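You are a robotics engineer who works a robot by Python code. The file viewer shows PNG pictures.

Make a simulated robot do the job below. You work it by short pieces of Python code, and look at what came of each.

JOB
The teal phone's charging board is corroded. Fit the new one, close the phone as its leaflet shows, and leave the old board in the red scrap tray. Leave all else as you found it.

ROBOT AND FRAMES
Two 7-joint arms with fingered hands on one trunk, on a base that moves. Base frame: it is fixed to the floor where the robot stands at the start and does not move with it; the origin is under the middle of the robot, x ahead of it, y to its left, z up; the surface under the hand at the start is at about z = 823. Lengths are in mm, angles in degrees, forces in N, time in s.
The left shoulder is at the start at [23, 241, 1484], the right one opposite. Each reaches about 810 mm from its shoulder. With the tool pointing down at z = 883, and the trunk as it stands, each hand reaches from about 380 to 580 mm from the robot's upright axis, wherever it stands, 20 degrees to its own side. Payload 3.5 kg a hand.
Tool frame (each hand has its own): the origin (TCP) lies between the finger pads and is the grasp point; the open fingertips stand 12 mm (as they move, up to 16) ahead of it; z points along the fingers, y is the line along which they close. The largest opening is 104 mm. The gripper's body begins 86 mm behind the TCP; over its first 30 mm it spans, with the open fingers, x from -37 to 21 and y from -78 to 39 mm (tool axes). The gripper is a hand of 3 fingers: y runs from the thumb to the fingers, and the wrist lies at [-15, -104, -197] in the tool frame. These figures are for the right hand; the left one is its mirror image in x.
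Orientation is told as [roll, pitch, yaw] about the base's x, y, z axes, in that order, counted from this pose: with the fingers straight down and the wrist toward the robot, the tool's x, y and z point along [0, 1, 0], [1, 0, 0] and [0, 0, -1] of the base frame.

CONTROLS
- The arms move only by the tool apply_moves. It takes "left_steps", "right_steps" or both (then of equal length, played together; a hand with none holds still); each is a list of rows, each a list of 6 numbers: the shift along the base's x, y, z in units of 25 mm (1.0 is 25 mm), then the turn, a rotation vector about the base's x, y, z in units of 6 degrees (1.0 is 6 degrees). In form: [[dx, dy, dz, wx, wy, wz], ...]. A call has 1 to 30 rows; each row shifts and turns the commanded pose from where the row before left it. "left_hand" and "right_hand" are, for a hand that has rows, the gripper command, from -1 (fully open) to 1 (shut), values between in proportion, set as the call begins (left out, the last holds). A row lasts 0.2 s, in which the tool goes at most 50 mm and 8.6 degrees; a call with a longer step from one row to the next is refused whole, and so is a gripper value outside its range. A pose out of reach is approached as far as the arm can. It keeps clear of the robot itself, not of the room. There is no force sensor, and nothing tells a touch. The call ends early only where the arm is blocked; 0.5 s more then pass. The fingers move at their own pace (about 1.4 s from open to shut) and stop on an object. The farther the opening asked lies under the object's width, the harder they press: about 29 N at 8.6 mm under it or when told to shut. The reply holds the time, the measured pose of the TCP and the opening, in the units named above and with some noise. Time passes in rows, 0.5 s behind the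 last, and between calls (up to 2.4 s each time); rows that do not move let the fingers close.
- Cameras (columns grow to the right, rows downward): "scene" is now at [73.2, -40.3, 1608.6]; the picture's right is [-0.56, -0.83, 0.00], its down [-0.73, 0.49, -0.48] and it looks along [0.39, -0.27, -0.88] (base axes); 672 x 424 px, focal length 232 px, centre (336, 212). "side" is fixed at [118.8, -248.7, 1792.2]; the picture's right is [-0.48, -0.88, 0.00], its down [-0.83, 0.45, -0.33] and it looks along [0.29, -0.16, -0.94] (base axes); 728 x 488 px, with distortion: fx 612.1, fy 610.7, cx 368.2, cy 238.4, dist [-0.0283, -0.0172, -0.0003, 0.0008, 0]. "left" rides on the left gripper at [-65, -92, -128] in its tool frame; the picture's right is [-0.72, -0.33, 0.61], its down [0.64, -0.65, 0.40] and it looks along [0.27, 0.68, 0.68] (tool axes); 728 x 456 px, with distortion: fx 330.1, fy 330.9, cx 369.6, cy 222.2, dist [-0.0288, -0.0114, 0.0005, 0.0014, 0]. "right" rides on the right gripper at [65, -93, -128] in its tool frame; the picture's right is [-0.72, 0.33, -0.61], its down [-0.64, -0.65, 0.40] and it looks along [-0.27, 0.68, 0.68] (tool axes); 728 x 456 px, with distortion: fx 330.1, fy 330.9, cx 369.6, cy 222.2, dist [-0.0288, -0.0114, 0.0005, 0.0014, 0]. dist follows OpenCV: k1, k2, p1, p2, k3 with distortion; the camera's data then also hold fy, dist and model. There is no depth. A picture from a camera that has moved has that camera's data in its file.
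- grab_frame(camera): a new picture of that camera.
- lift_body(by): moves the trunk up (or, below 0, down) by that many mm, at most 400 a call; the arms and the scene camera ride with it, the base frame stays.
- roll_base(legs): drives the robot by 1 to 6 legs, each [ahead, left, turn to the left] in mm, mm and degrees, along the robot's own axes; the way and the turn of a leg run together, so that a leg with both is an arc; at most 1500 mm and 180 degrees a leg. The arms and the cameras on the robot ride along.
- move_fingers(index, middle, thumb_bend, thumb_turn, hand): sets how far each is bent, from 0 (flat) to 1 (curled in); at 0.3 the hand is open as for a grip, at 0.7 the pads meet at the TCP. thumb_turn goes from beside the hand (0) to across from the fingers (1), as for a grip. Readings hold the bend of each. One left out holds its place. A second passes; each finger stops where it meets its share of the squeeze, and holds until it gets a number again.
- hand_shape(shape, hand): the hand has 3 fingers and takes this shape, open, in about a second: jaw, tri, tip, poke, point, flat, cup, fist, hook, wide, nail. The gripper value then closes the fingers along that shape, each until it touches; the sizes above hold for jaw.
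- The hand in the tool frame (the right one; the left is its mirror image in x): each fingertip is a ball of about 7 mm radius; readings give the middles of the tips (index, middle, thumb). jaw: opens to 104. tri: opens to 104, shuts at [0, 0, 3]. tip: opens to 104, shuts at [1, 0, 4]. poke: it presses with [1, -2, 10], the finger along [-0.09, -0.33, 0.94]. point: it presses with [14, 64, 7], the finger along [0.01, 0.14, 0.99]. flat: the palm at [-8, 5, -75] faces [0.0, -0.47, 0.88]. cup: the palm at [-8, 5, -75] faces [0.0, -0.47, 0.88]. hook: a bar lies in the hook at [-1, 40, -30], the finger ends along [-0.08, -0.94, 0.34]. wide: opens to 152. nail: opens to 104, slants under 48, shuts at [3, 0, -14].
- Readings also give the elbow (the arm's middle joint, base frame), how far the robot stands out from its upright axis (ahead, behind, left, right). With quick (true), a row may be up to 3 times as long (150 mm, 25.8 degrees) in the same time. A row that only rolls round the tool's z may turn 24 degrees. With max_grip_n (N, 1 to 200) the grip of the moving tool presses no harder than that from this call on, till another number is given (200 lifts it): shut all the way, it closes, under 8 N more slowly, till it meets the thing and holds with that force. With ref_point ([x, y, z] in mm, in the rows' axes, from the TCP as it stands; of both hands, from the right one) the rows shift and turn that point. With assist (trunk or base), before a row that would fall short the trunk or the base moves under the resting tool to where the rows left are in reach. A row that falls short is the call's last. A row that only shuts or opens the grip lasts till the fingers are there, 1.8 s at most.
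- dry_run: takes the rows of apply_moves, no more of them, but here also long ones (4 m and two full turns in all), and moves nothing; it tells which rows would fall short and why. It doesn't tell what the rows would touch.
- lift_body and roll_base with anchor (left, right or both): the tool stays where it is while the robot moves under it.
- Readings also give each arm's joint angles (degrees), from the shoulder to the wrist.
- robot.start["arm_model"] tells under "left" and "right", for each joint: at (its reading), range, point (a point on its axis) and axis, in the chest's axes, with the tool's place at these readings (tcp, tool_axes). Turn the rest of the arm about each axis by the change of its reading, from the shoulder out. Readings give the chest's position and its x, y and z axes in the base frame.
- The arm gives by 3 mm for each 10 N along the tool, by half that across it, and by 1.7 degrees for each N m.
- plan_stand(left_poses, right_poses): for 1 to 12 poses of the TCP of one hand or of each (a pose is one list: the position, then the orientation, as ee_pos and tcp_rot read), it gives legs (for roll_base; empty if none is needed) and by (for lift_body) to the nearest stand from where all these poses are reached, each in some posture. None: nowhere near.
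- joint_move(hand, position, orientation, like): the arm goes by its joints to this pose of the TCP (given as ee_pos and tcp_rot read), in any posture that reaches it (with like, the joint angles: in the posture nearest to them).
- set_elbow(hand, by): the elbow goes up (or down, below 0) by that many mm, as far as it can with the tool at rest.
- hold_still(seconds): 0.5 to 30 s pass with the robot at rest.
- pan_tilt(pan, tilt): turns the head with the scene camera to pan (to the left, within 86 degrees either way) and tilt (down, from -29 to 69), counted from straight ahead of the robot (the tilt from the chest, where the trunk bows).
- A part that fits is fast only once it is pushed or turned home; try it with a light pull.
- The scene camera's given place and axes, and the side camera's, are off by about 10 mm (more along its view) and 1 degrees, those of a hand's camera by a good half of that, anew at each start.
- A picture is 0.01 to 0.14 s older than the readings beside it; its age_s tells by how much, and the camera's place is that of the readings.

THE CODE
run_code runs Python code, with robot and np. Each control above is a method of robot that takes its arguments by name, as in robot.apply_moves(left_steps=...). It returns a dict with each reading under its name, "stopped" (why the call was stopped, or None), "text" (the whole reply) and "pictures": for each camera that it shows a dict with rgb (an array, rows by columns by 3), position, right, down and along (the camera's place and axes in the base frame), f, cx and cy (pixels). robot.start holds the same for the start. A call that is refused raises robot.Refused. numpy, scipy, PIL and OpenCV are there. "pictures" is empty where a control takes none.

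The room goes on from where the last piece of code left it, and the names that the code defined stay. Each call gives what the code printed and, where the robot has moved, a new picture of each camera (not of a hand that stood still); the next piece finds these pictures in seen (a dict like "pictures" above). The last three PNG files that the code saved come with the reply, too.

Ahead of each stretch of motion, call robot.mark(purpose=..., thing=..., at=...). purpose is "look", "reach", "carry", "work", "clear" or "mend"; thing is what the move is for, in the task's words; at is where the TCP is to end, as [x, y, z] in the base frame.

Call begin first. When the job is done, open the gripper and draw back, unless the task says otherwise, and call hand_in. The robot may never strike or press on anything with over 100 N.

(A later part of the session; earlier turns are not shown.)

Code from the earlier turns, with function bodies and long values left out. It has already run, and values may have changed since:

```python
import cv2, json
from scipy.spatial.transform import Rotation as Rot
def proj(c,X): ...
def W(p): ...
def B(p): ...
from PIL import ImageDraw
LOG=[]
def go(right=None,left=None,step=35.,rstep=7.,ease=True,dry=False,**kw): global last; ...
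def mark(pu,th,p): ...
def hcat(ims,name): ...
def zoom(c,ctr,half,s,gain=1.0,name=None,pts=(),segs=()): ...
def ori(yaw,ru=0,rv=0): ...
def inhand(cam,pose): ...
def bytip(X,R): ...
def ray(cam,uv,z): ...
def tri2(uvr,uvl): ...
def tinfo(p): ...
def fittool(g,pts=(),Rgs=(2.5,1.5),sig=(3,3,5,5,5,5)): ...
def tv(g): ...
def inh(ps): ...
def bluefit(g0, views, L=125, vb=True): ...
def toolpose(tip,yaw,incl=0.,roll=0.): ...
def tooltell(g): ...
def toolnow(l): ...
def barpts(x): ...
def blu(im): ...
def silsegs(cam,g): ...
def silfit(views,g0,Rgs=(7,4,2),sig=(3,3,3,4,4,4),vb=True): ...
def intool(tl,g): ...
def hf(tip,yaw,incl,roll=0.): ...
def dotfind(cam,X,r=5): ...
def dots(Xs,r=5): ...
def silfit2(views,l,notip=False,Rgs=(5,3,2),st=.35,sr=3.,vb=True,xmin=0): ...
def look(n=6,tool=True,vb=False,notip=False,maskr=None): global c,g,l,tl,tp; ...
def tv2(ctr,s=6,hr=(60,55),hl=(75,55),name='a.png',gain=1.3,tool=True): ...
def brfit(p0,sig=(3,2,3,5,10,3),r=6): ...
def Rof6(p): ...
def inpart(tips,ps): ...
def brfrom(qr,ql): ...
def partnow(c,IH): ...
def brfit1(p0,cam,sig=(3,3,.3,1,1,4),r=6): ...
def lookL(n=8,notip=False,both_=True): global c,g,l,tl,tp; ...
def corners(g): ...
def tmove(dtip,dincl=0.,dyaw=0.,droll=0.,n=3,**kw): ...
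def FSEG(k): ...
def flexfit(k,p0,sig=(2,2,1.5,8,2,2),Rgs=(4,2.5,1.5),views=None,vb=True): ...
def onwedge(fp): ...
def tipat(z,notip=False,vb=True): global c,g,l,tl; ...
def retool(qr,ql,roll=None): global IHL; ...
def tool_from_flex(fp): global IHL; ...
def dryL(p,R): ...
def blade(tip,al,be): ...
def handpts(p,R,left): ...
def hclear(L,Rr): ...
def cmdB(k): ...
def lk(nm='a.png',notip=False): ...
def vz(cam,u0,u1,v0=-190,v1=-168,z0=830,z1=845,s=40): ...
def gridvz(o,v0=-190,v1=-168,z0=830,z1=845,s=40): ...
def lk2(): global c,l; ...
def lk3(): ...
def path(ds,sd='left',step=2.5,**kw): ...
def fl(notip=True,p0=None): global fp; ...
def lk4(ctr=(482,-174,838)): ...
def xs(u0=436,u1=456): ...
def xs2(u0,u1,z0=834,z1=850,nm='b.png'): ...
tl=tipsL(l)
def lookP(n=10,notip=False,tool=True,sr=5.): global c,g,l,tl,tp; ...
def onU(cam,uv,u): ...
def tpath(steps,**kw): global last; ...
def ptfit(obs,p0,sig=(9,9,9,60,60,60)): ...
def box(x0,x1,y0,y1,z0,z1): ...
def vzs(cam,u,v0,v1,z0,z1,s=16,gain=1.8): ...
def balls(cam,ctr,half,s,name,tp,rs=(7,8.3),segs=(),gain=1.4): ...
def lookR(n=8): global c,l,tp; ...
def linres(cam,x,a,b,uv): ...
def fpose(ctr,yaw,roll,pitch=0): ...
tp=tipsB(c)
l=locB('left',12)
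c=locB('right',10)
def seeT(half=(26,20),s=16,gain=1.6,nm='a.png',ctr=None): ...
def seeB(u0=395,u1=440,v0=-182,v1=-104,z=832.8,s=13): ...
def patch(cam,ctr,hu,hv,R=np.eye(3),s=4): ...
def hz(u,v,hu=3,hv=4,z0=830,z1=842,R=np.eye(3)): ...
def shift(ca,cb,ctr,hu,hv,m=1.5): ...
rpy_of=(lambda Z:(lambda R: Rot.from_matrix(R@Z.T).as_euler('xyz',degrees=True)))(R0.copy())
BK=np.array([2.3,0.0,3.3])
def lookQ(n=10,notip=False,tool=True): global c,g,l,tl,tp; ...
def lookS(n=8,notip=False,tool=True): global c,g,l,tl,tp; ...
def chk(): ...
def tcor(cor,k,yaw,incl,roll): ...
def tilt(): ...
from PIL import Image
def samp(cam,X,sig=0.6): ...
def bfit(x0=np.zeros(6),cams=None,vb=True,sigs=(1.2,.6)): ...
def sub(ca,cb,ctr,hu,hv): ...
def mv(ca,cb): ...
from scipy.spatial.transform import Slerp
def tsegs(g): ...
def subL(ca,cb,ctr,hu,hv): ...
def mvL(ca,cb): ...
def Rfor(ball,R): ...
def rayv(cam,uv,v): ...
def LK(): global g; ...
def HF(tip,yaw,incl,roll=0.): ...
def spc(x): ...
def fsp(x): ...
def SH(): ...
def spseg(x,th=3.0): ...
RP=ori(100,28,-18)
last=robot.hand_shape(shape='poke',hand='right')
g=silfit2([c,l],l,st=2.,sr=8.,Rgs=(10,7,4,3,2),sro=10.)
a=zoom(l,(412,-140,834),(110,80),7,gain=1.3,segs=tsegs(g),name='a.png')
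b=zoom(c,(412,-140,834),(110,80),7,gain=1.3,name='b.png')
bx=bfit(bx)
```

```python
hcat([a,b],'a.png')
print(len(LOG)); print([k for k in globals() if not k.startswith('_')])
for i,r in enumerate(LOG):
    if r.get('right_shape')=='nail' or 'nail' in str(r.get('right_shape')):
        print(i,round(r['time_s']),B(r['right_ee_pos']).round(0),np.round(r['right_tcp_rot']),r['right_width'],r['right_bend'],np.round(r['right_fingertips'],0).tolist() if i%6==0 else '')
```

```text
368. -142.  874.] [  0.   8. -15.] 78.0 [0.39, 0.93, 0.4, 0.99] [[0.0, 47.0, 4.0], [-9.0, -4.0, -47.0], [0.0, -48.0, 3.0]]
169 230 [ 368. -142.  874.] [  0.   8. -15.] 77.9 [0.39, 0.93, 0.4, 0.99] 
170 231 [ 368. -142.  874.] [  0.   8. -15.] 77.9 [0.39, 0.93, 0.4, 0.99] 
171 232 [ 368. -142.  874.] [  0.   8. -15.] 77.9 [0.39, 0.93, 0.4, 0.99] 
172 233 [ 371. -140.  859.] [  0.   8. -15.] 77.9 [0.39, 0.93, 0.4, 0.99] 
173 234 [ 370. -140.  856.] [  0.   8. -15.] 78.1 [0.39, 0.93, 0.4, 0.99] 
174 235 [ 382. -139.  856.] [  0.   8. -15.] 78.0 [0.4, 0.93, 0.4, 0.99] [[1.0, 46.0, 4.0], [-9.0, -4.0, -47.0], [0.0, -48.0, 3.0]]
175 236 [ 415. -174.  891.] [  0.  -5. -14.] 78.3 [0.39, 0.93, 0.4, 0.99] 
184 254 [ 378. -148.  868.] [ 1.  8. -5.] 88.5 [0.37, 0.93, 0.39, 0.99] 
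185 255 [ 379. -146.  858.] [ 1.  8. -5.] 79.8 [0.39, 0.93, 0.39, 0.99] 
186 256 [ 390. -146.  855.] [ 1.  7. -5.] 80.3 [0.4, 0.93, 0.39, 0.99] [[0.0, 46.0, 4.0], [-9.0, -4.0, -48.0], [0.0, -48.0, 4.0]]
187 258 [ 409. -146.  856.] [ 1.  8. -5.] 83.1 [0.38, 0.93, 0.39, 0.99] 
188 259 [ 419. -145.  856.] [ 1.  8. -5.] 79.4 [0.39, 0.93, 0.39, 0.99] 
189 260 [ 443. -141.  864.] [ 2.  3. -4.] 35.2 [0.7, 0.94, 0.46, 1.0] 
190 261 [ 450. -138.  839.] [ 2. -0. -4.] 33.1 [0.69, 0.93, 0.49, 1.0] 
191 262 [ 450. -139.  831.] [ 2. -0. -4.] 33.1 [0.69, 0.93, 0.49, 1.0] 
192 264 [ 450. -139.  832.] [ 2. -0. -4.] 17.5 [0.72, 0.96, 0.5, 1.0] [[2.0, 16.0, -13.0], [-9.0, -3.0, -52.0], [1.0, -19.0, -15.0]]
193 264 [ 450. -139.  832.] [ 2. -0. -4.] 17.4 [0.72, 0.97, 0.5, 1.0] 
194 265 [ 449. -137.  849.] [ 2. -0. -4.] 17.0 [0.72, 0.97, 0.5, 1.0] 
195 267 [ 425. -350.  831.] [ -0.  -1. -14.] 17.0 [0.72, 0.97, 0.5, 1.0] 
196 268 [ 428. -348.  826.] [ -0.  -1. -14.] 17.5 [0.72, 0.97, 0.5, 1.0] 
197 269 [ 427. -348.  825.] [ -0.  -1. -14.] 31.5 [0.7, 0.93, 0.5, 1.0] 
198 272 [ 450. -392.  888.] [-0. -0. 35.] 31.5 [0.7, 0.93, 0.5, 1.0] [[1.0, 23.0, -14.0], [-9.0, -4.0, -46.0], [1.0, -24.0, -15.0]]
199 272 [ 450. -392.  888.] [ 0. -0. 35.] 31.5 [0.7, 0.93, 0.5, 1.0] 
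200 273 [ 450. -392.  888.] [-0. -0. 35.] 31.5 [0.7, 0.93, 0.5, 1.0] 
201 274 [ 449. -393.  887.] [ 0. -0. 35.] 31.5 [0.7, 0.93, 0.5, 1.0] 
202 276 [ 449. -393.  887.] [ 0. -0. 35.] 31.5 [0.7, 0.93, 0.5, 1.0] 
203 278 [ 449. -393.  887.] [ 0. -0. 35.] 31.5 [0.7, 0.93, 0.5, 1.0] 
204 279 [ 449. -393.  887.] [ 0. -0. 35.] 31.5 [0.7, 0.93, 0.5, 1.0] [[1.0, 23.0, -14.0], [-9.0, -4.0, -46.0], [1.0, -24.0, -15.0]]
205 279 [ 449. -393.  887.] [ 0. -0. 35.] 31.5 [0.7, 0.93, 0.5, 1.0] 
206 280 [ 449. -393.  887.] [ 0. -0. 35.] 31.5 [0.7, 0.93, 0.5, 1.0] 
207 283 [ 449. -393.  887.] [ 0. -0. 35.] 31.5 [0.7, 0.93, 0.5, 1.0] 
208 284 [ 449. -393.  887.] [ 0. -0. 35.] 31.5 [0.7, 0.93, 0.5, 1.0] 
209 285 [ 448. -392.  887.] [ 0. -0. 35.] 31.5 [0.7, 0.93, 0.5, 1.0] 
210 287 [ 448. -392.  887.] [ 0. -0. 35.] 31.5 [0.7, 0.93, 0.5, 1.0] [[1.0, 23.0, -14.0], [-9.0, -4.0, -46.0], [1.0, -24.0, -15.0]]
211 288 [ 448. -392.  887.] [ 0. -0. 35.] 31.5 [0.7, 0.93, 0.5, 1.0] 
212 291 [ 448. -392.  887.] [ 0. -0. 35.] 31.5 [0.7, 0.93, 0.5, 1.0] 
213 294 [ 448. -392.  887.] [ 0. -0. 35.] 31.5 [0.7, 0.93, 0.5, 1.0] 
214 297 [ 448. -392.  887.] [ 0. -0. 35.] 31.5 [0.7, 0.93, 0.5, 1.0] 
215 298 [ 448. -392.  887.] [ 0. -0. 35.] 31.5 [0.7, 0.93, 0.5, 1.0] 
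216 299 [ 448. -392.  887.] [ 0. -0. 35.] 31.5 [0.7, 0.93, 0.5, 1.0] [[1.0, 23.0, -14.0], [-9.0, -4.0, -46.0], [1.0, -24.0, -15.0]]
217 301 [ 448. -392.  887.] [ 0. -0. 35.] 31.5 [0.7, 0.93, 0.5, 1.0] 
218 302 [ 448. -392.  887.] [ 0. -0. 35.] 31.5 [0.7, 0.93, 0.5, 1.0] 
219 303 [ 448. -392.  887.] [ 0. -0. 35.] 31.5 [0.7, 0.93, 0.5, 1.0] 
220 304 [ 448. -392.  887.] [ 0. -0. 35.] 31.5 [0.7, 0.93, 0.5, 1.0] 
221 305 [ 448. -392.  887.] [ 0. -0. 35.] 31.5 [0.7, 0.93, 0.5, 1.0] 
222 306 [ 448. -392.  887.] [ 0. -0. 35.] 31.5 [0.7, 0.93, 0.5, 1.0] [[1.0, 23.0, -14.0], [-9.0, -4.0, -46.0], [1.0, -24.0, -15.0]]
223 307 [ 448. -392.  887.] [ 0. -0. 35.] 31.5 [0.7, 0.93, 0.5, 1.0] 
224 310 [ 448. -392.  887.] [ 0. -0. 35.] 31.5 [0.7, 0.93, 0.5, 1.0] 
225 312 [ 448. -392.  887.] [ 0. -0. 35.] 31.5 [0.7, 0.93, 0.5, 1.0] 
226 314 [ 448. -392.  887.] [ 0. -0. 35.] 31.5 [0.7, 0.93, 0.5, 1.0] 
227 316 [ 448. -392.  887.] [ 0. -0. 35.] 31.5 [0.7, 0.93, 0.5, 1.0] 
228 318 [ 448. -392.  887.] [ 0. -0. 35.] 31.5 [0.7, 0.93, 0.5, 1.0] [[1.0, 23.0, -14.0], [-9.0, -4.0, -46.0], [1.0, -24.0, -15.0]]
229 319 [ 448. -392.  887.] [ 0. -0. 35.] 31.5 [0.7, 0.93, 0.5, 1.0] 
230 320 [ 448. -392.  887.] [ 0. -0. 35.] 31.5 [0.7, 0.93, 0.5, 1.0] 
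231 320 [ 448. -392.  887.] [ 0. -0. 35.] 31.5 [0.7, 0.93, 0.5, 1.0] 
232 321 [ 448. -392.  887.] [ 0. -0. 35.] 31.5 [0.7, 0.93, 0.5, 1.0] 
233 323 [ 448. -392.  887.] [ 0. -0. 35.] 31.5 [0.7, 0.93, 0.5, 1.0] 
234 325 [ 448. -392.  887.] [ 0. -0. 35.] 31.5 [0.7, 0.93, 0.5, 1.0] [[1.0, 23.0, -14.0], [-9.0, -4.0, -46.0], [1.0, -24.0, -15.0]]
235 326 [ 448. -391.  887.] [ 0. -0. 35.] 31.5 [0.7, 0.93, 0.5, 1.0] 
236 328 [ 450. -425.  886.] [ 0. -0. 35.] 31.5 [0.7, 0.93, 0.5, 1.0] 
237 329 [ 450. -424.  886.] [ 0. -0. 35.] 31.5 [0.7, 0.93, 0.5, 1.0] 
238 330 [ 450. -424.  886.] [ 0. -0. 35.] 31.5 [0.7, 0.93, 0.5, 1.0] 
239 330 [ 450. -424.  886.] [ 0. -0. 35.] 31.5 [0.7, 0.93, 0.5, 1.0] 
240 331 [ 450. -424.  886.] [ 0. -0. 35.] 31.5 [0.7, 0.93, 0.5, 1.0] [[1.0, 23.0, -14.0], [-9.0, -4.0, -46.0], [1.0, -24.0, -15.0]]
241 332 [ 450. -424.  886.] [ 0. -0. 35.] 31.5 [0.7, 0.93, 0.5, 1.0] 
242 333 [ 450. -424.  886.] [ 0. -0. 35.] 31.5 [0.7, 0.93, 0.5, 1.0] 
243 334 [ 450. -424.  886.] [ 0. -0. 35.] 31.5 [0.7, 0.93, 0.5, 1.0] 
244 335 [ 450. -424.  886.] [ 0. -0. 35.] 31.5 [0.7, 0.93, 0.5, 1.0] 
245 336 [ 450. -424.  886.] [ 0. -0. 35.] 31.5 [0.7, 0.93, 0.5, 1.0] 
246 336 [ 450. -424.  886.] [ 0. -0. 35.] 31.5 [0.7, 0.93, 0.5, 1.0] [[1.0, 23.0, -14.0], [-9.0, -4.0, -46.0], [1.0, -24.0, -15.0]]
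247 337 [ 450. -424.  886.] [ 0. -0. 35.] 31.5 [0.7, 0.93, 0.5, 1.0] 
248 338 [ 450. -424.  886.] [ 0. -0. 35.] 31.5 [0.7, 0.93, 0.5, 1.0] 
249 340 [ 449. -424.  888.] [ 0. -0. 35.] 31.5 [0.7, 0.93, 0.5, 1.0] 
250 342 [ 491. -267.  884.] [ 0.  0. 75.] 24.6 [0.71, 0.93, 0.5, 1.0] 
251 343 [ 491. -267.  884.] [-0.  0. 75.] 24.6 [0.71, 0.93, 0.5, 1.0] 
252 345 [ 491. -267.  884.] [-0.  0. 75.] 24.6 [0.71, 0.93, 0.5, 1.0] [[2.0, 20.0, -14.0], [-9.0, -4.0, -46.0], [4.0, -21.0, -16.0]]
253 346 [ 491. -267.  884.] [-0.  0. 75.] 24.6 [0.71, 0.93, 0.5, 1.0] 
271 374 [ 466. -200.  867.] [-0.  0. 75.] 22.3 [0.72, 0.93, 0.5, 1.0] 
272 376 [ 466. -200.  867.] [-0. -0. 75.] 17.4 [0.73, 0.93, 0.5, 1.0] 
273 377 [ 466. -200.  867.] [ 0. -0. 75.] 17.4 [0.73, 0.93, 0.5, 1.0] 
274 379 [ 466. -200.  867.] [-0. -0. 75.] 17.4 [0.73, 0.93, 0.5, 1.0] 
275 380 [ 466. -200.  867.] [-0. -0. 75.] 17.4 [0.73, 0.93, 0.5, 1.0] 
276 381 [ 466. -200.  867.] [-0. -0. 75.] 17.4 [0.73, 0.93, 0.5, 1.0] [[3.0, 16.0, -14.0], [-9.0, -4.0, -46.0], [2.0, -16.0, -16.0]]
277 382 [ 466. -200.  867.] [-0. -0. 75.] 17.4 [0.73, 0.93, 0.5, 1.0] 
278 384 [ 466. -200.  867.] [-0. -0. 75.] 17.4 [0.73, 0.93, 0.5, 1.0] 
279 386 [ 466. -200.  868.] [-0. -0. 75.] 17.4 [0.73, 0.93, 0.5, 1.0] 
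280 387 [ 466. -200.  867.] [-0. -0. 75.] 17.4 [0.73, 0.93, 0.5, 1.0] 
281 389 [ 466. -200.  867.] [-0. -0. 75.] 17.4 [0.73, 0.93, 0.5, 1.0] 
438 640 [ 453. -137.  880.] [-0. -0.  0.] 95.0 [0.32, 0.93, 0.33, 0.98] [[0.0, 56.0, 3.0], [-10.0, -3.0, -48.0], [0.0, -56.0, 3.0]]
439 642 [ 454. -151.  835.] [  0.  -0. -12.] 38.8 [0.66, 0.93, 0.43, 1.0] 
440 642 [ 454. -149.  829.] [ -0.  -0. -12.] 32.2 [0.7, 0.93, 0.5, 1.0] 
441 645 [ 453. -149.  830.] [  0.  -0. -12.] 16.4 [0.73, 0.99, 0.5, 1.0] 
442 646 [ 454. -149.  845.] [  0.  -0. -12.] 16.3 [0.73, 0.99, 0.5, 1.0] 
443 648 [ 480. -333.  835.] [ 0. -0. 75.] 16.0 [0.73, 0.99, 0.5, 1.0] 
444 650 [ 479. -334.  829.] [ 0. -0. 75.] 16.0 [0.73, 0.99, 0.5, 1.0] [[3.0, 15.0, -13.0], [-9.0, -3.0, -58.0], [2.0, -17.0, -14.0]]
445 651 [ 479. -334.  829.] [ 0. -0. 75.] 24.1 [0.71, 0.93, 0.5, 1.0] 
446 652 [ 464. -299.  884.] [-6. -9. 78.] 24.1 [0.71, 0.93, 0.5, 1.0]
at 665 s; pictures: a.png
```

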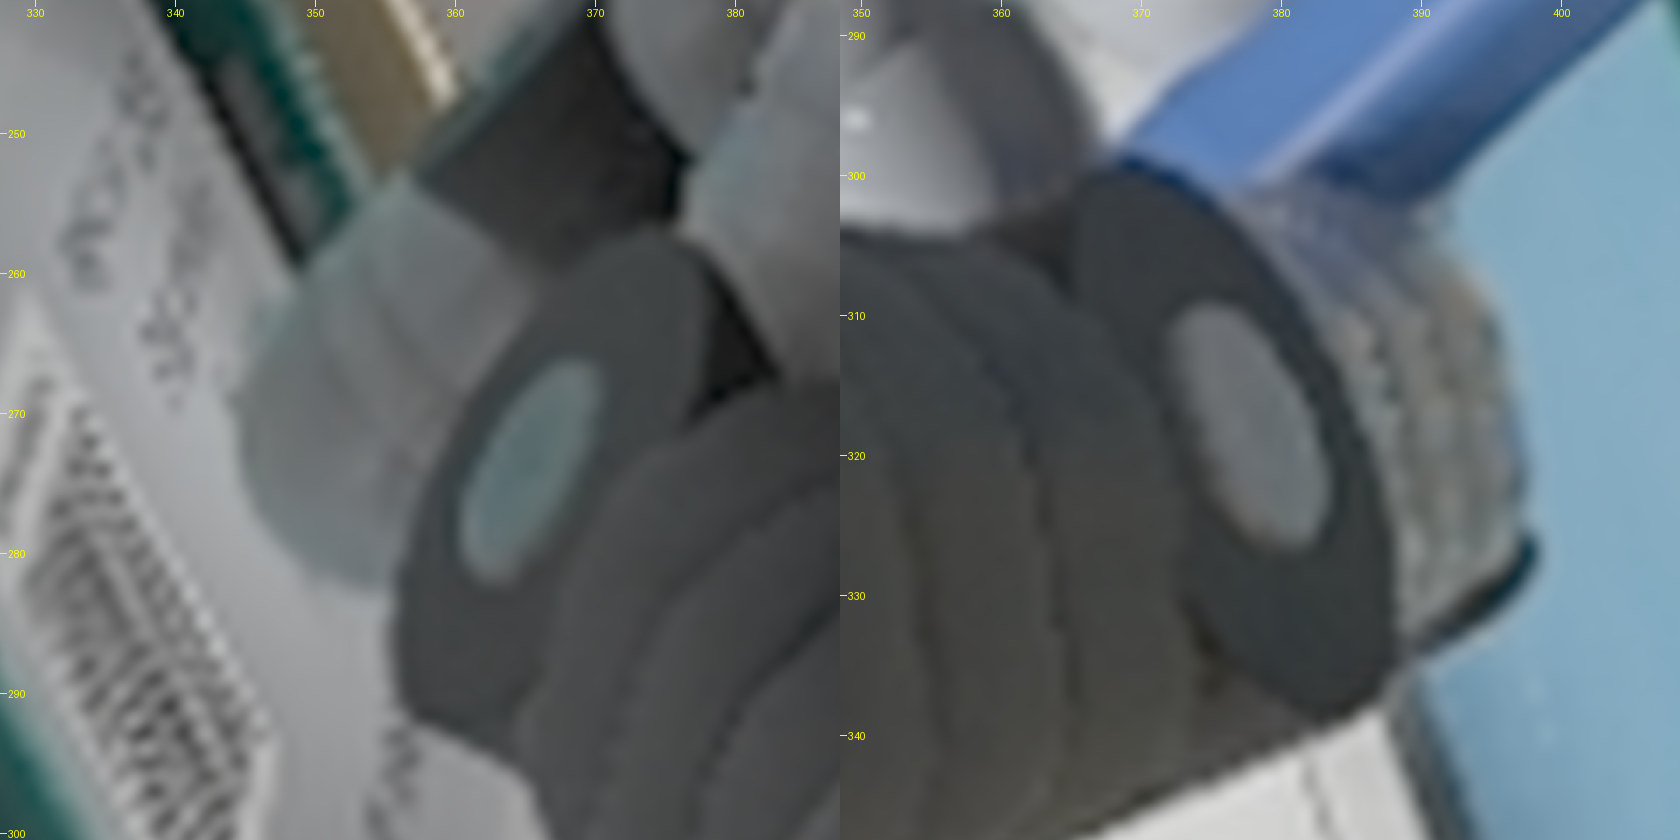

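```python
img=l.get('fl',l['rgb']).astype(np.float32)
x0,y0,s=396,128,16
M=np.array([[1/s,0,x0-.5+.5/s],[0,1/s,y0-.5+.5/s]]); o=cv2.warpAffine(img,M,(32*s,30*s),flags=cv2.INTER_CUBIC|cv2.WARP_INVERSE_MAP)
gy=o.mean(2); thr=(gy[250,250]+np.median(gy[150:300,80:110]))/2; print(gy[250,250],thr)
m=(gy<thr).astype(np.uint8); n_,lab=cv2.connectedComponents(m); m=(lab==lab[250,250]).astype(np.uint8)
cn=max(cv2.findContours(m,cv2.RETR_EXTERNAL,cv2.CHAIN_APPROX_NONE)[0],key=len); e=cv2.fitEllipse(cn); print(e)
ov=np.clip(255*(o.clip(0,255)/255)**(1/1.6),0,255).astype(np.uint8).copy(); cv2.ellipse(ov,e,(255,0,255),1); Image.fromarray(ov).save('a.png')
pts=(cn[::8,0]+.5)/s-.5+[x0,y0]
print(l.keys())
```

```text
25.739418 44.83073
((290.61358642578125, 227.4649658203125), (216.17596435546875, 357.5693664550781), 32.32724380493164)
dict_keys(['position', 'right', 'down', 'along', 'f', 'cx', 'cy', 'fy', 'dist', 'model', 'age_s', 'rgb', 'fl', 'sd', 'r', 'tcp', 'Rt', 'dv', 'mask', '_bl1.2', '_bl0.6'])
at 665 s; pictures: a.png
```

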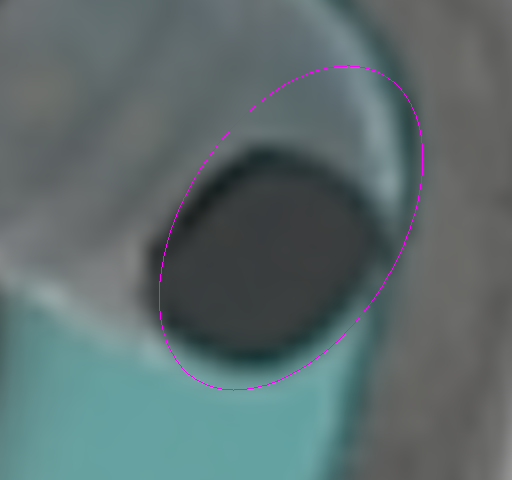

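```python
pz=np.array([(145,255),(175,210),(215,170),(265,143),(320,158),(365,200),(390,250),(370,295),(325,340),(260,365),(200,355),(160,320)],float)
pts=(pz+.5)/16-.5+[396,128]
C=B(l['position'])
def dirB(uv): d=ray(l,uv,800.)-C; return d/np.linalg.norm(d)
bc_px=(np.array([640,490])+.5)/14-.5+[362,103]
dist=np.linalg.norm(tp[0]-C); ball=C+dirB(bc_px)*dist; print('ball',ball.round(1),tp[0],dist,'mm/px',dist/l['f'])
rp=(np.array([835,470])+.5)/14-.5+[362,103]; print('r',np.linalg.norm(C+dirB(rp)*dist-ball))
Rt=c['Rt']
for ang in (20,25,30,35,40,45,50):
    n_t=np.array([0.0,np.cos(np.radians(ang)),np.sin(np.radians(ang))]); n=Rt@n_t; f_t=np.array([0,-np.sin(np.radians(ang)),np.cos(np.radians(ang))])
    Q=np.array([C+dirB(p)*((ball+7.3*n-C)@n)/(dirB(p)@n) for p in pts]); q=(Q-ball)@Rt
    print(ang,'x range',q[:,0].min().round(1),q[:,0].max().round(1),'fwd range',(q@f_t).min().round(1),(q@f_t).max().round(1),'tip rim',q[(q@f_t).argmax()].round(1))
print('view dir in tool',(Rt.T@dirB(bc_px)).round(2))
```

```text
ball [ 435.5 -186.2  861.6] [ 436.05 -186.13  862.02] 196.86271374332284 mm/px 0.595771619995452
r 7.934841362381527
20 x range -4.5 3.5 fwd range -3.2 5.2 tip rim [-0.1  5.1  7.4]
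25 x range -4.5 3.5 fwd range -4.1 4.9 tip rim [-0.2  4.6  7.5]
30 x range -4.4 3.5 fwd range -5.0 4.5 tip rim [-0.3  4.1  7.6]
35 x range -4.4 3.5 fwd range -6.0 4.2 tip rim [-0.4  3.6  7.7]
40 x range -4.4 3.5 fwd range -7.2 4.0 tip rim [-0.5  3.   7.7]
45 x range -4.3 3.6 fwd range -8.6 3.8 tip rim [-0.6  2.5  7.8]
50 x range -4.2 3.7 fwd range -10.4 3.6 tip rim [-0.7  1.9  7.9]
view dir in tool [-0.19 -0.98  0.11]
at 665 s; pictures: none, as the robot has not moved
```

```python
LK(); IHL=inhand(l,g)
RIM=np.array([0,5.15,7.45])
def Rrim(rim,R): return (np.array(rim)-R@(np.array(BK)+RIM),R)
for rv in (8,-8): R=ori(0,0,rv); print(rv,'z axis',R[:,2].round(2),'rim',(R@RIM).round(1))
for ry in (0,10,20):
  for pit in (5,10,15):
    R=ori(ry,0,pit); out=[]
    for ty in (-15,-5,5,15):
        out.append((ty,hclear(hf((431,-147,837.3),ty,9,0),Rrim((422.5,-122,832.7),R))[0],hclear(hf((408,-147,833),ty,9,0),Rrim((419,-122,842),R))[0],hclear(hf((408,-147,833),ty,9,0),Rrim((416,-146,838),R))[0]))
    print(ry,pit,np.array(out).astype(int).tolist())
print(rpy_of(cmdB('left')[1]) if False else '', IHL[0])
```

```text
R [ 436.63 -188.52  865.11] idx [ 436.05 -186.14  862.02] th [ 419.53 -210.41  896.35] | L [ 480.53 -114.3   900.01] -cmd [ 1.31 -0.93  1.03] model [ 416.2  -119.46  839.15]
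sil n [17, 60] med 0.21 x [-0.77 -1.38  1.95 -1.66  1.82  1.63] tool tip [ 417.74 -120.51  838.88] yaw 7.5 incl 39.7 roll 0.1
[[418.2, -124.0, 838.9], [417.3, -117.0, 838.9]] inhand [-87.71   3.12   3.79]
bg [-0.02 -0.18] {'far': [-0.04, 0.14], 'mid': [0.06, 0.18], 'near': [0.04, 0.01], 'spk': [0.0, 0.05], 'mot': [0.03, 0.2]}
8 z axis [-0.14  0.   -0.99] rim [ 4.1  0.  -8.1]
-8 z axis [ 0.14  0.   -0.99] rim [ 6.1  0.  -6.7]
0 5 [[-15, 5, -12, -20], [-5, 3, -17, -19], [5, 0, -21, -17], [15, -2, -24, -14]]
0 10 [[-15, -2, -20, -29], [-5, -6, -25, -28], [5, -9, -30, -25], [15, -11, -33, -21]]
0 15 [[-15, -9, -27, -37], [-5, -13, -33, -36], [5, -17, -39, -33], [15, -19, -42, -28]]
10 5 [[-15, 5, -13, -21], [-5, 2, -18, -20], [5, -1, -22, -18], [15, -4, -25, -16]]
10 10 [[-15, -3, -20, -30], [-5, -7, -26, -30], [5, -10, -31, -27], [15, -13, -35, -23]]
10 15 [[-15, -9, -29, -38], [-5, -14, -33, -38], [5, -18, -40, -35], [15, -21, -43, -30]]
20 5 [[-15, 4, -13, -22], [-5, 1, -19, -22], [5, -3, -23, -20], [15, -6, -27, -17]]
20 10 [[-15, -3, -22, -31], [-5, -7, -27, -31], [5, -11, -32, -29], [15, -14, -36, -25]]
20 15 [[-15, -10, -31, -38], [-5, -14, -33, -39], [5, -19, -40, -37], [15, -22, -45, -32]]
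 [-87.71   3.12   3.79]
at 665 s; pictures: none, as the robot has not moved
```

```python
def caps(kind):
    if kind=='poke':
        ch=[[(2.3,0,3.3,7.5),(4.5,8,-16,9),(9,27,-43,11),(12,27,-90,12)],[(-9,-4,-47,7.5),(-10,5,-33,9),(-12,27,-45,11),(-12,27,-90,12)],[(15,-21,-30,8.5),(8,-35,-48,12),(0,-42,-78,17),(-3,-52,-110,23)]]
    else:
        ch=[[(6,7,4,7.5),(7,13,-16,9),(10,29,-43,11),(12,27,-90,12)],[(-11,7,4,7.5),(-11,13,-16,9),(-12,29,-43,11),(-12,27,-90,12)],[(0,-10.5,3,8.5),(0,-22,-20,12),(0,-38,-55,16),(-3,-52,-105,23)]]
    ch+=[[(6,18,-100,16),(3,-20,-130,21),(-5,-60,-160,28)],[(-20,18,-100,16),(-20,-20,-130,19),(-18,-60,-160,28)],[(-8,-55,-115,24),(-12,-80,-165,32),(-15,-104,-197,42)],[(70,-104,-140,22),(40,-115,-170,10),(0,-110,-195,10)]]
    P=[]
    for q in ch:
        q=np.array(q,float)
        for a,b in zip(q[:-1],q[1:]): P+=list(np.linspace(a,b,5))
    return np.array(P)
def hp2(p,R,left,kind):
    P=caps(kind).copy()
    if left: P[:,0]*=-1
    return P[:,:3]@R.T+p,P[:,3]
def hcl(L,Rr,kl='jaw',kr='poke'):
    a,ra=hp2(*L,True,kl); b,rb=hp2(*Rr,False,kr); D=np.linalg.norm(a[:,None]-b[None],axis=2)-ra[:,None]-rb[None]; i=np.unravel_index(D.argmin(),D.shape); return round(float(D.min())),a[i[0]].round(0),b[i[1]].round(0)
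def drawh(cam,P,r,name,s=2,box=None):
    im=Image.fromarray(np.clip(255*(np.clip(cam['rgb'],0,255)/255)**(1/1.4),0,255).astype(np.uint8)); im=im.resize((im.width*s,im.height*s),Image.LANCZOS); d=ImageDraw.Draw(im)
    for p,rr in zip(P,r):
        X=W(p); z=(X-cam['position'])@cam['along']
        if z<30: continue
        q=(proj(cam,X)+.5)*s; R_=rr/z*cam['f']*s; d.ellipse([q[0]-R_,q[1]-R_,q[0]+R_,q[1]+R_],outline=(255,0,255))
    if box: im=im.crop([v*s for v in box])
    im.save(name); return im
drawh(l,*hp2(c['tcp'],c['Rt'],False,'poke'),'a.png',3,(60,0,500,260))
drawh(c,*hp2(l['tcp'],l['Rt'],True,'jaw'),'b.png',3,(300,0,728,300))
sc=robot.grab_frame(camera='scene'); sc=sc['pictures']['scene'] if 'pictures' in sc else sc
sd_=robot.grab_frame(camera='side'); sd_=sd_['pictures']['side'] if 'pictures' in sd_ else sd_
P1,r1=hp2(c['tcp'],c['Rt'],False,'poke'); P2,r2=hp2(l['tcp'],l['Rt'],True,'jaw')
drawh(sd_,np.r_[P1,P2][::2],np.r_[r1,r2][::2],'c.png',5,(140,200,460,380)); print(hcl((l['tcp'],l['Rt']),(c['tcp'],c['Rt'])))
```

```text
(24, array([ 445., -143.,  927.]), array([ 428., -184.,  918.]))
at 665 s; pictures: a.png, b.png, c.png
```

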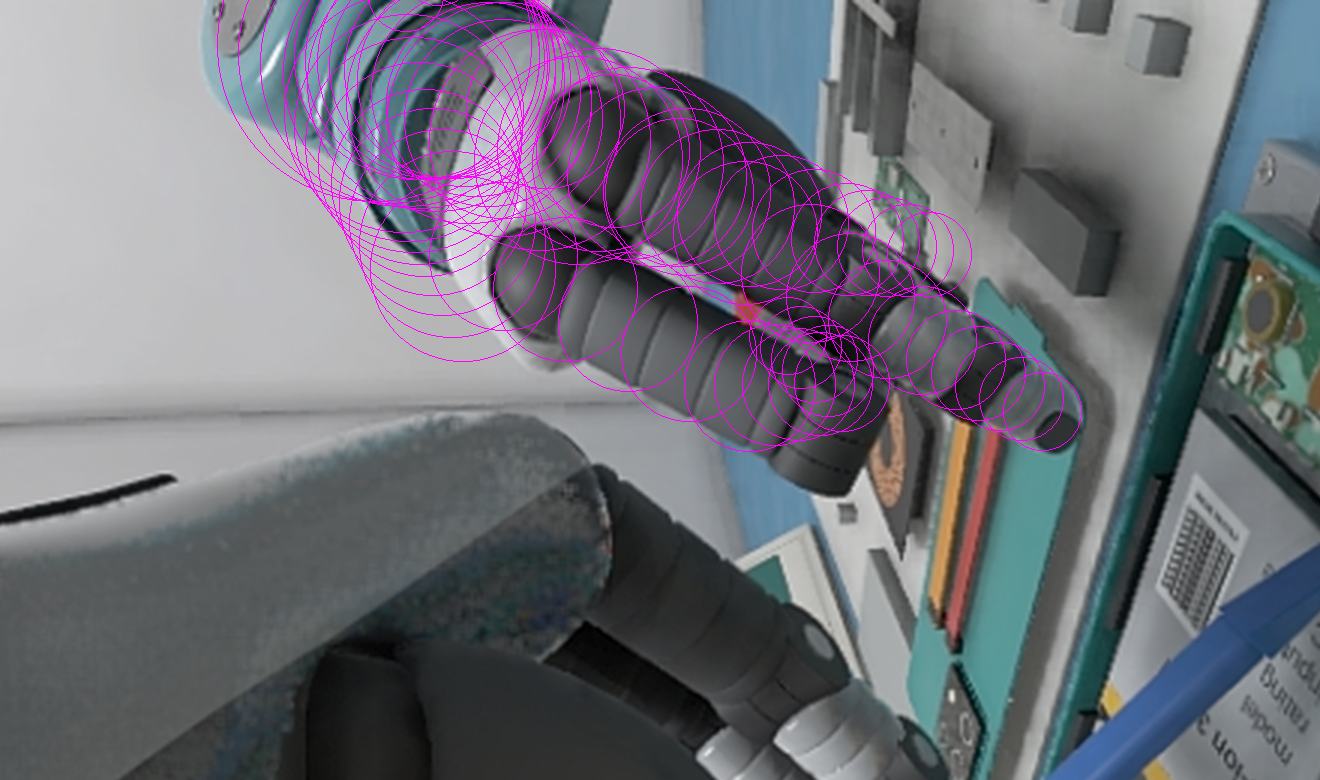

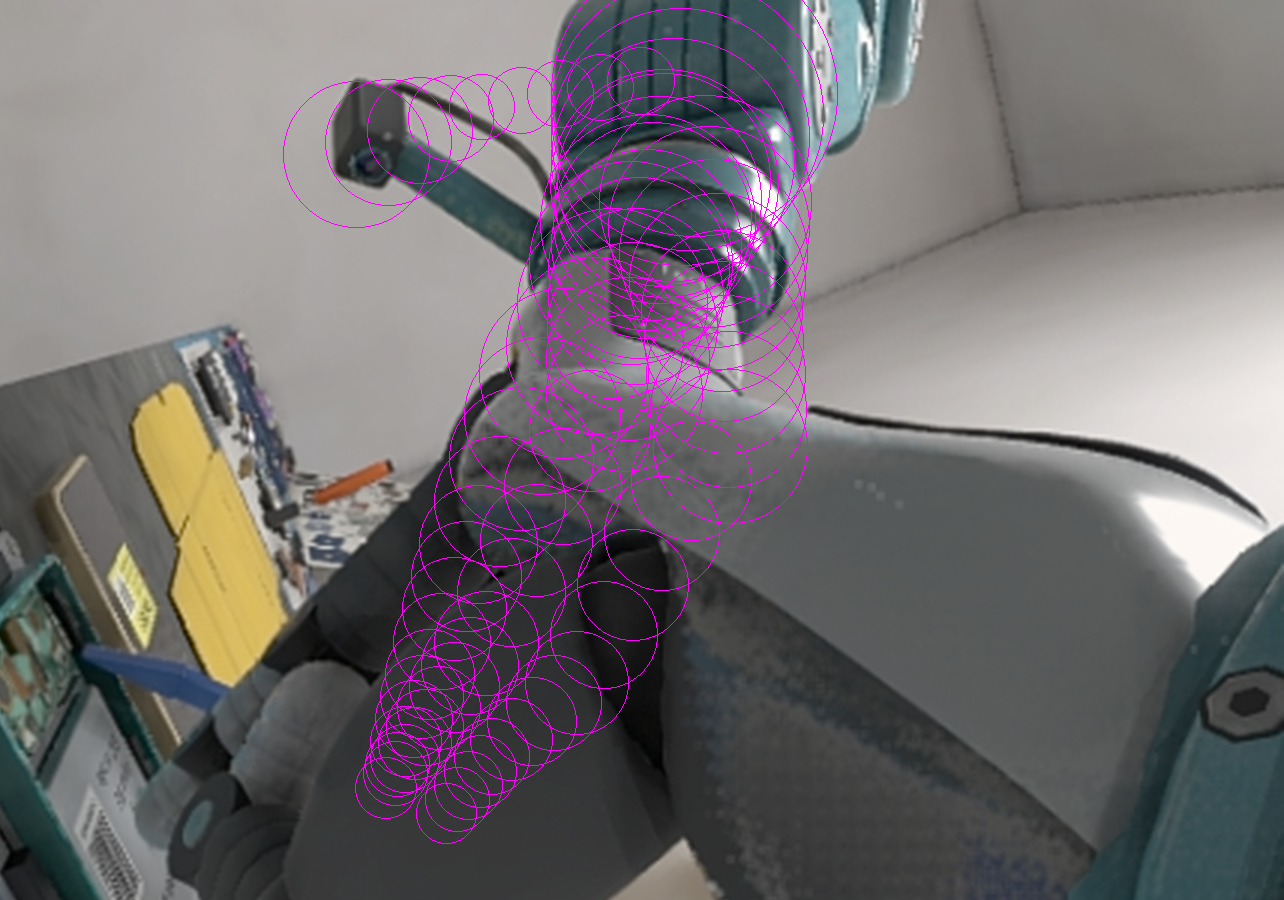

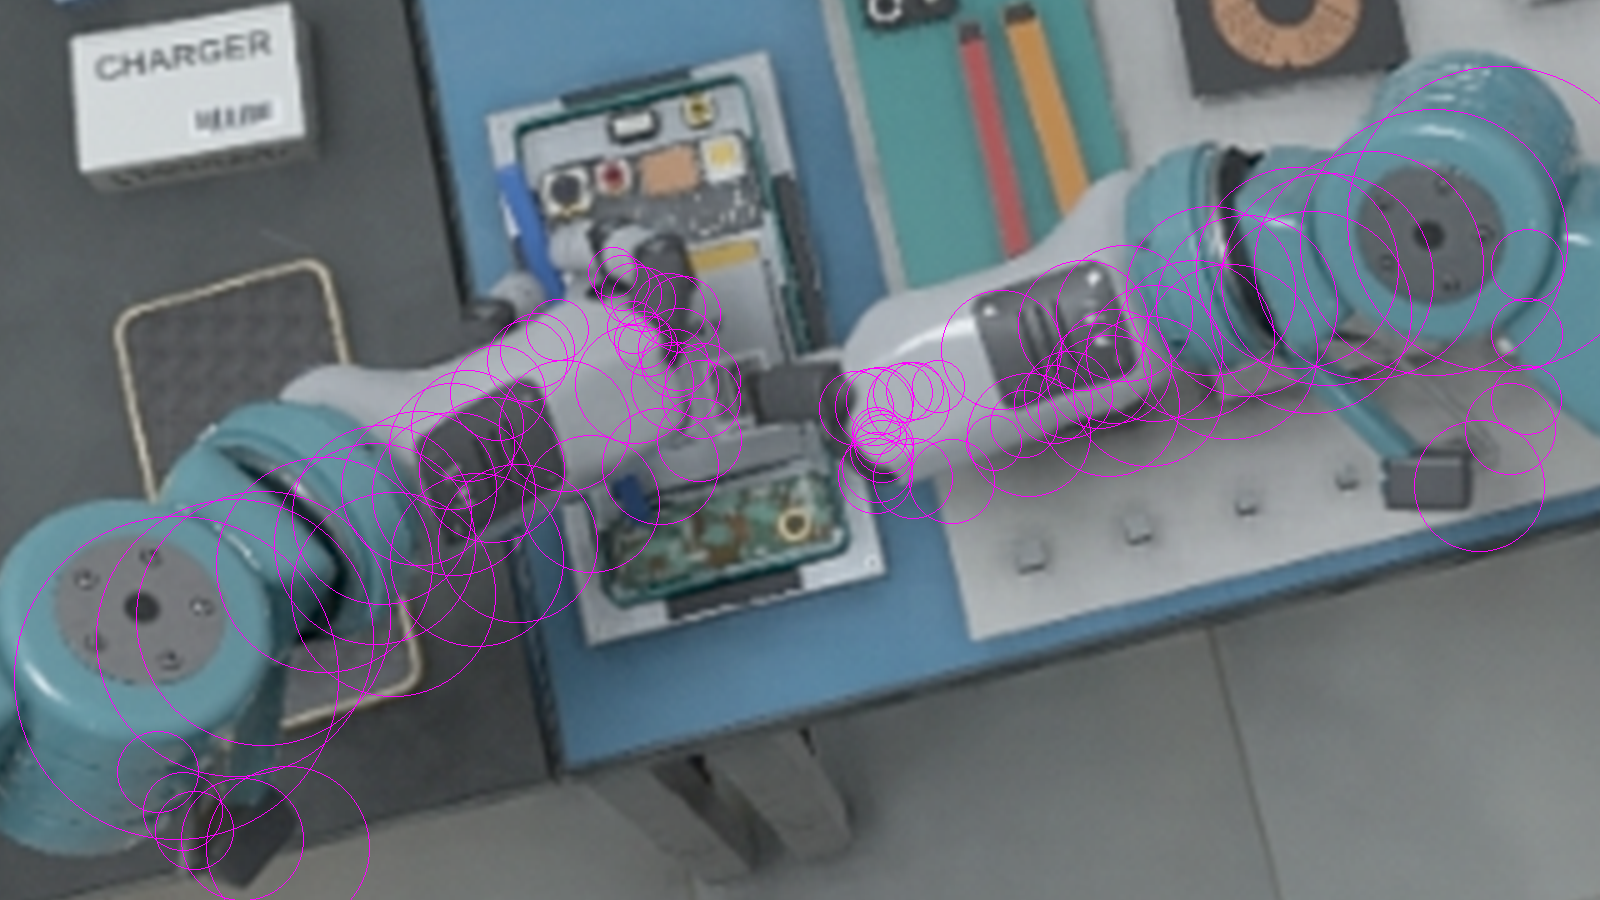

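```python
_caps=caps
def caps(kind):
    P=_caps(kind)
    if kind=='poke': P=np.r_[P,[(-17,29,-37,11.5),(-17,18,-33,10),(-17,29,-60,12)]]
    return P
NT=np.array([0,np.cos(np.radians(19)),np.sin(np.radians(19))])
def Rnail(phi,lean,yaw=0.):
    R=ori(0,0,71-phi); n=R@NT
    return Rot.from_euler('z',yaw,degrees=True).as_matrix()@Rot.from_rotvec(np.radians(lean)*n).as_matrix()@R
def rimoff(R):
    n=R@NT; ctr=R@(7.3*NT+1.1*np.array([0,-NT[2],NT[1]])); d=np.array([0,0,-1.])-n*(-n[2]); d/=np.linalg.norm(d); return ctr+4.1*d
def Rrim(rim,R): return (np.array(rim)-rimoff(R)-R@np.array(BK),R)
for phi in (65,58):
  for lean in (0,20,35,45):
    R=Rnail(phi,lean); out=[]
    for ty in (0,15,30):
        out.append((ty,hcl(hf((412,-143,833.5),ty,8,0),Rrim((419,-122,843),R))[0],hcl(hf((406,-146,832.7),ty,8,0),Rrim((416,-146,838),R))[0]))
    P,r=hp2(*Rrim((422.5,-122,832.7),R),False,'poke')
    print(phi,lean,'z',R[:,2].round(2),'rim',rimoff(R).round(1),out,'lowest others',(P[5:,2]-r[5:]).min().round(0),'wrist',(R@[-15,-104,-197]).round(0))
```

```text
65 0 z [-0.1   0.   -0.99] rim [ 4.4  0.  -7.8] [(0, -2, -8), (15, -6, -4), (30, -10, -7)] lowest others 850.0 wrist [-83. -15. 207.]
65 20 z [-0.08  0.32 -0.94] rim [ 4.4  0.4 -7.7] [(0, -1, -6), (15, -3, 5), (30, 2, 17)] lowest others 849.0 wrist [-89. -66. 194.]
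65 35 z [-0.03  0.54 -0.84] rim [ 4.5  0.6 -7.6] [(0, 2, 8), (15, 12, 20), (30, 19, 30)] lowest others 847.0 wrist [ -98. -100.  174.]
65 45 z [ 0.01  0.67 -0.74] rim [ 4.6  0.8 -7.5] [(0, 11, 15), (15, 20, 27), (30, 26, 38)] lowest others 841.0 wrist [-106. -118.  157.]
58 0 z [-0.22  0.   -0.97] rim [ 3.4  0.  -8.3] [(0, -13, -18), (15, -14, -15), (30, -18, -16)] lowest others 849.0 wrist [-57. -15. 215.]
58 20 z [-0.19  0.32 -0.93] rim [ 3.5  0.4 -8.2] [(0, -11, -16), (15, -12, -1), (30, -5, 13)] lowest others 848.0 wrist [-65. -66. 203.]
58 35 z [-0.13  0.54 -0.83] rim [ 3.5  0.6 -8.1] [(0, -7, 2), (15, 5, 15), (30, 15, 27)] lowest others 845.0 wrist [ -76. -100.  185.]
58 45 z [-0.08  0.67 -0.74] rim [ 3.6  0.8 -8. ] [(0, 5, 11), (15, 15, 24), (30, 23, 36)] lowest others 839.0 wrist [ -86. -118.  168.]
at 665 s; pictures: none, as the robot has not moved
```

```python
RN=Rnail(62,35)
Lr=hf((434,-136,838.5),20,11,0); Rh=Rrim((423.3,-122.5,840),RN)
print(Lr[0],Rh[0],'cam',Rh[0]+RN@[65,-93,-128])
def chk(Ls,Rs,n=10,kl='jaw',kr='poke'):
    out=[]
    for k in range(len(Ls)-1):
        for t in np.linspace(0,1,n):
            f=lambda A,Bq:(A[0]*(1-t)+Bq[0]*t,Slerp([0,1],Rot.from_matrix([A[1],Bq[1]]))(t).as_matrix())
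            L=f(Ls[k],Ls[k+1]); R=f(Rs[k],Rs[k+1]); P,r=hp2(*R,False,kr); Q,q=hp2(*L,True,kl)
            out.append((hcl(L,R,kl,kr)[0],int((P[:,2]-r).min()),int((Q[:,2]-q).min())))
    print(out)
Rm=Rrim((423,-150,856),Slerp([0,1],Rot.from_matrix([RP,RN]))(.6).as_matrix()); Lm=hf((436,-132,843),17,15,0)
chk([cmdB('left'),Lm,Lr],[cmdB('right'),Rm,Rh],6)
go(right=[Rm,Rh,Rrim((418,-122,832.7),RN),Rrim((414,-122,845),RN)],left=[Lm,Lr,Lr,hf((410,-144,833),20,10,0)],dry=True)
print(last['right_joint angles'],last['left_joint angles'])
```

```text
[ 514.28 -109.01  861.84] [ 418.83 -126.8   849.44] cam [ 356.8  -125.61 1008.84]
[(19, 853, 884), (16, 853, 879), (17, 853, 874), (21, 853, 869), (28, 853, 864), (38, 853, 859), (38, 853, 859), (33, 851, 857), (30, 848, 855), (28, 845, 853), (28, 843, 851), (28, 840, 849)]
20 every row is in reach
left fingertips at the last pose, as now bent (base frame): [[442.0, -247.0, 850.0], [458.0, -246.0, 853.0], [446.0, -228.0, 851.0]]
right fingertips at the last pose, as now bent (base frame): [[367.0, -222.0, 851.0], [354.0, -255.0, 889.0], [363.0, -242.0, 891.0]]
[27.5, 31.6, -41.7, 103.8, 86.5, -51.4, -80.1] [99.3, 33.5, -130.2, 121.7, -6.1, -36.3, 46.9]
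at 665 s; pictures: scene, side
```

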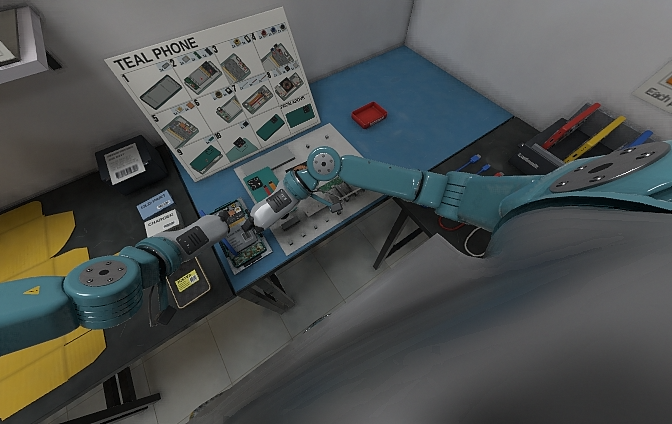

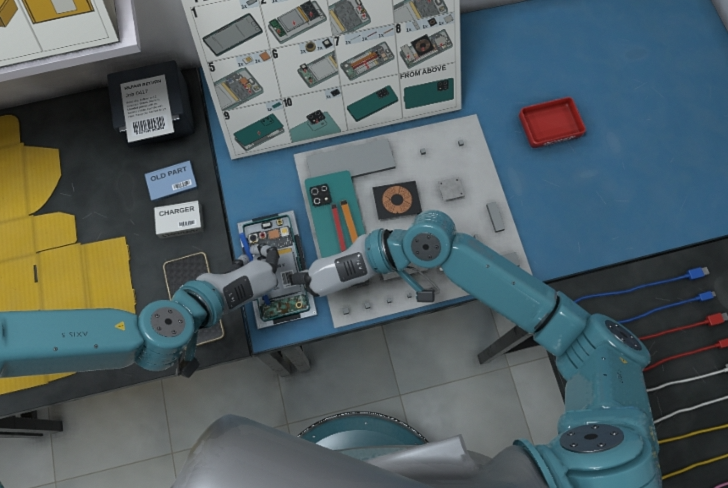

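```python
mark('reach','old charging board',Rh[0])
Lr=hf((435,-135.5,841),20,11,0); Rh=Rrim((423.3,-122.5,841.5),RN)
go(right=[Rm,Rh],left=[Lm,Lr],max_grip_n=9); LK(); IHL=inhand(l,g)
def rimnow(): return c['tcp']+c['Rt']@np.array(BK)+rimoff(c['Rt'])
print('rim',rimnow().round(1))
zoom(l,(421,-121,838),(50,40),12,gain=1.5,segs=tsegs(g),pts=[rimnow()],name='a.png'); zoom(c,(415,-130,836),(70,55),10,gain=1.5,pts=[rimnow()],name='b.png');
```

```text
right t 669.8 bench [ 419.13 -123.94  848.9 ] [ 31.2   12.1  -10.98] w 0.2 tips [[1.5, 1.0, 3.5], [-8.5, -4.0, -46.8], [5.9, -2.7, -41.3]] bend [0.71, 0.93, 1.0, 1.0] stop None []
left t 669.8 bench [ 515.62 -109.8   863.2 ] [ 13.5   -4.9  -75.28] w 4.3 tips [[-5.0, 6.5, 3.9], [10.4, 7.3, 4.4], [0.3, -10.4, 2.4]] bend [0.7, 0.7, 0.66, 1.0] stop None []
R [ 419.51 -125.3   849.43] idx [ 420.6  -122.36  847.05] th [ 421.75 -142.35  887.54] | L [ 516.37 -109.31  863.8 ] -cmd [ 1.1  -0.8  -0.54] model [ 436.02 -135.73  840.08]
sil n [75, 57] med 0.30 x [-0.88  1.59 -1.94 -3.82 -1.53 -1.4 ] tool tip [ 436.38 -134.66  840.92] yaw 18.3 incl 9.7 roll -4.3
[[437.5, -138.0, 840.7], [435.2, -131.3, 841.2]] inhand [-86.9    2.25   3.04]
bg [-18.31 -23.68] {'far': [16.05, 22.59], 'mid': [20.35, 29.58], 'near': [16.49, 26.69], 'spk': [20.86, 33.84], 'mot': [13.68, 24.78]}
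rim [ 424. -121.  840.]
origin (524, 139) s 12; origin (299, 235) s 10;
at 670 s; pictures: scene, right, left, side, a.png, b.png
```

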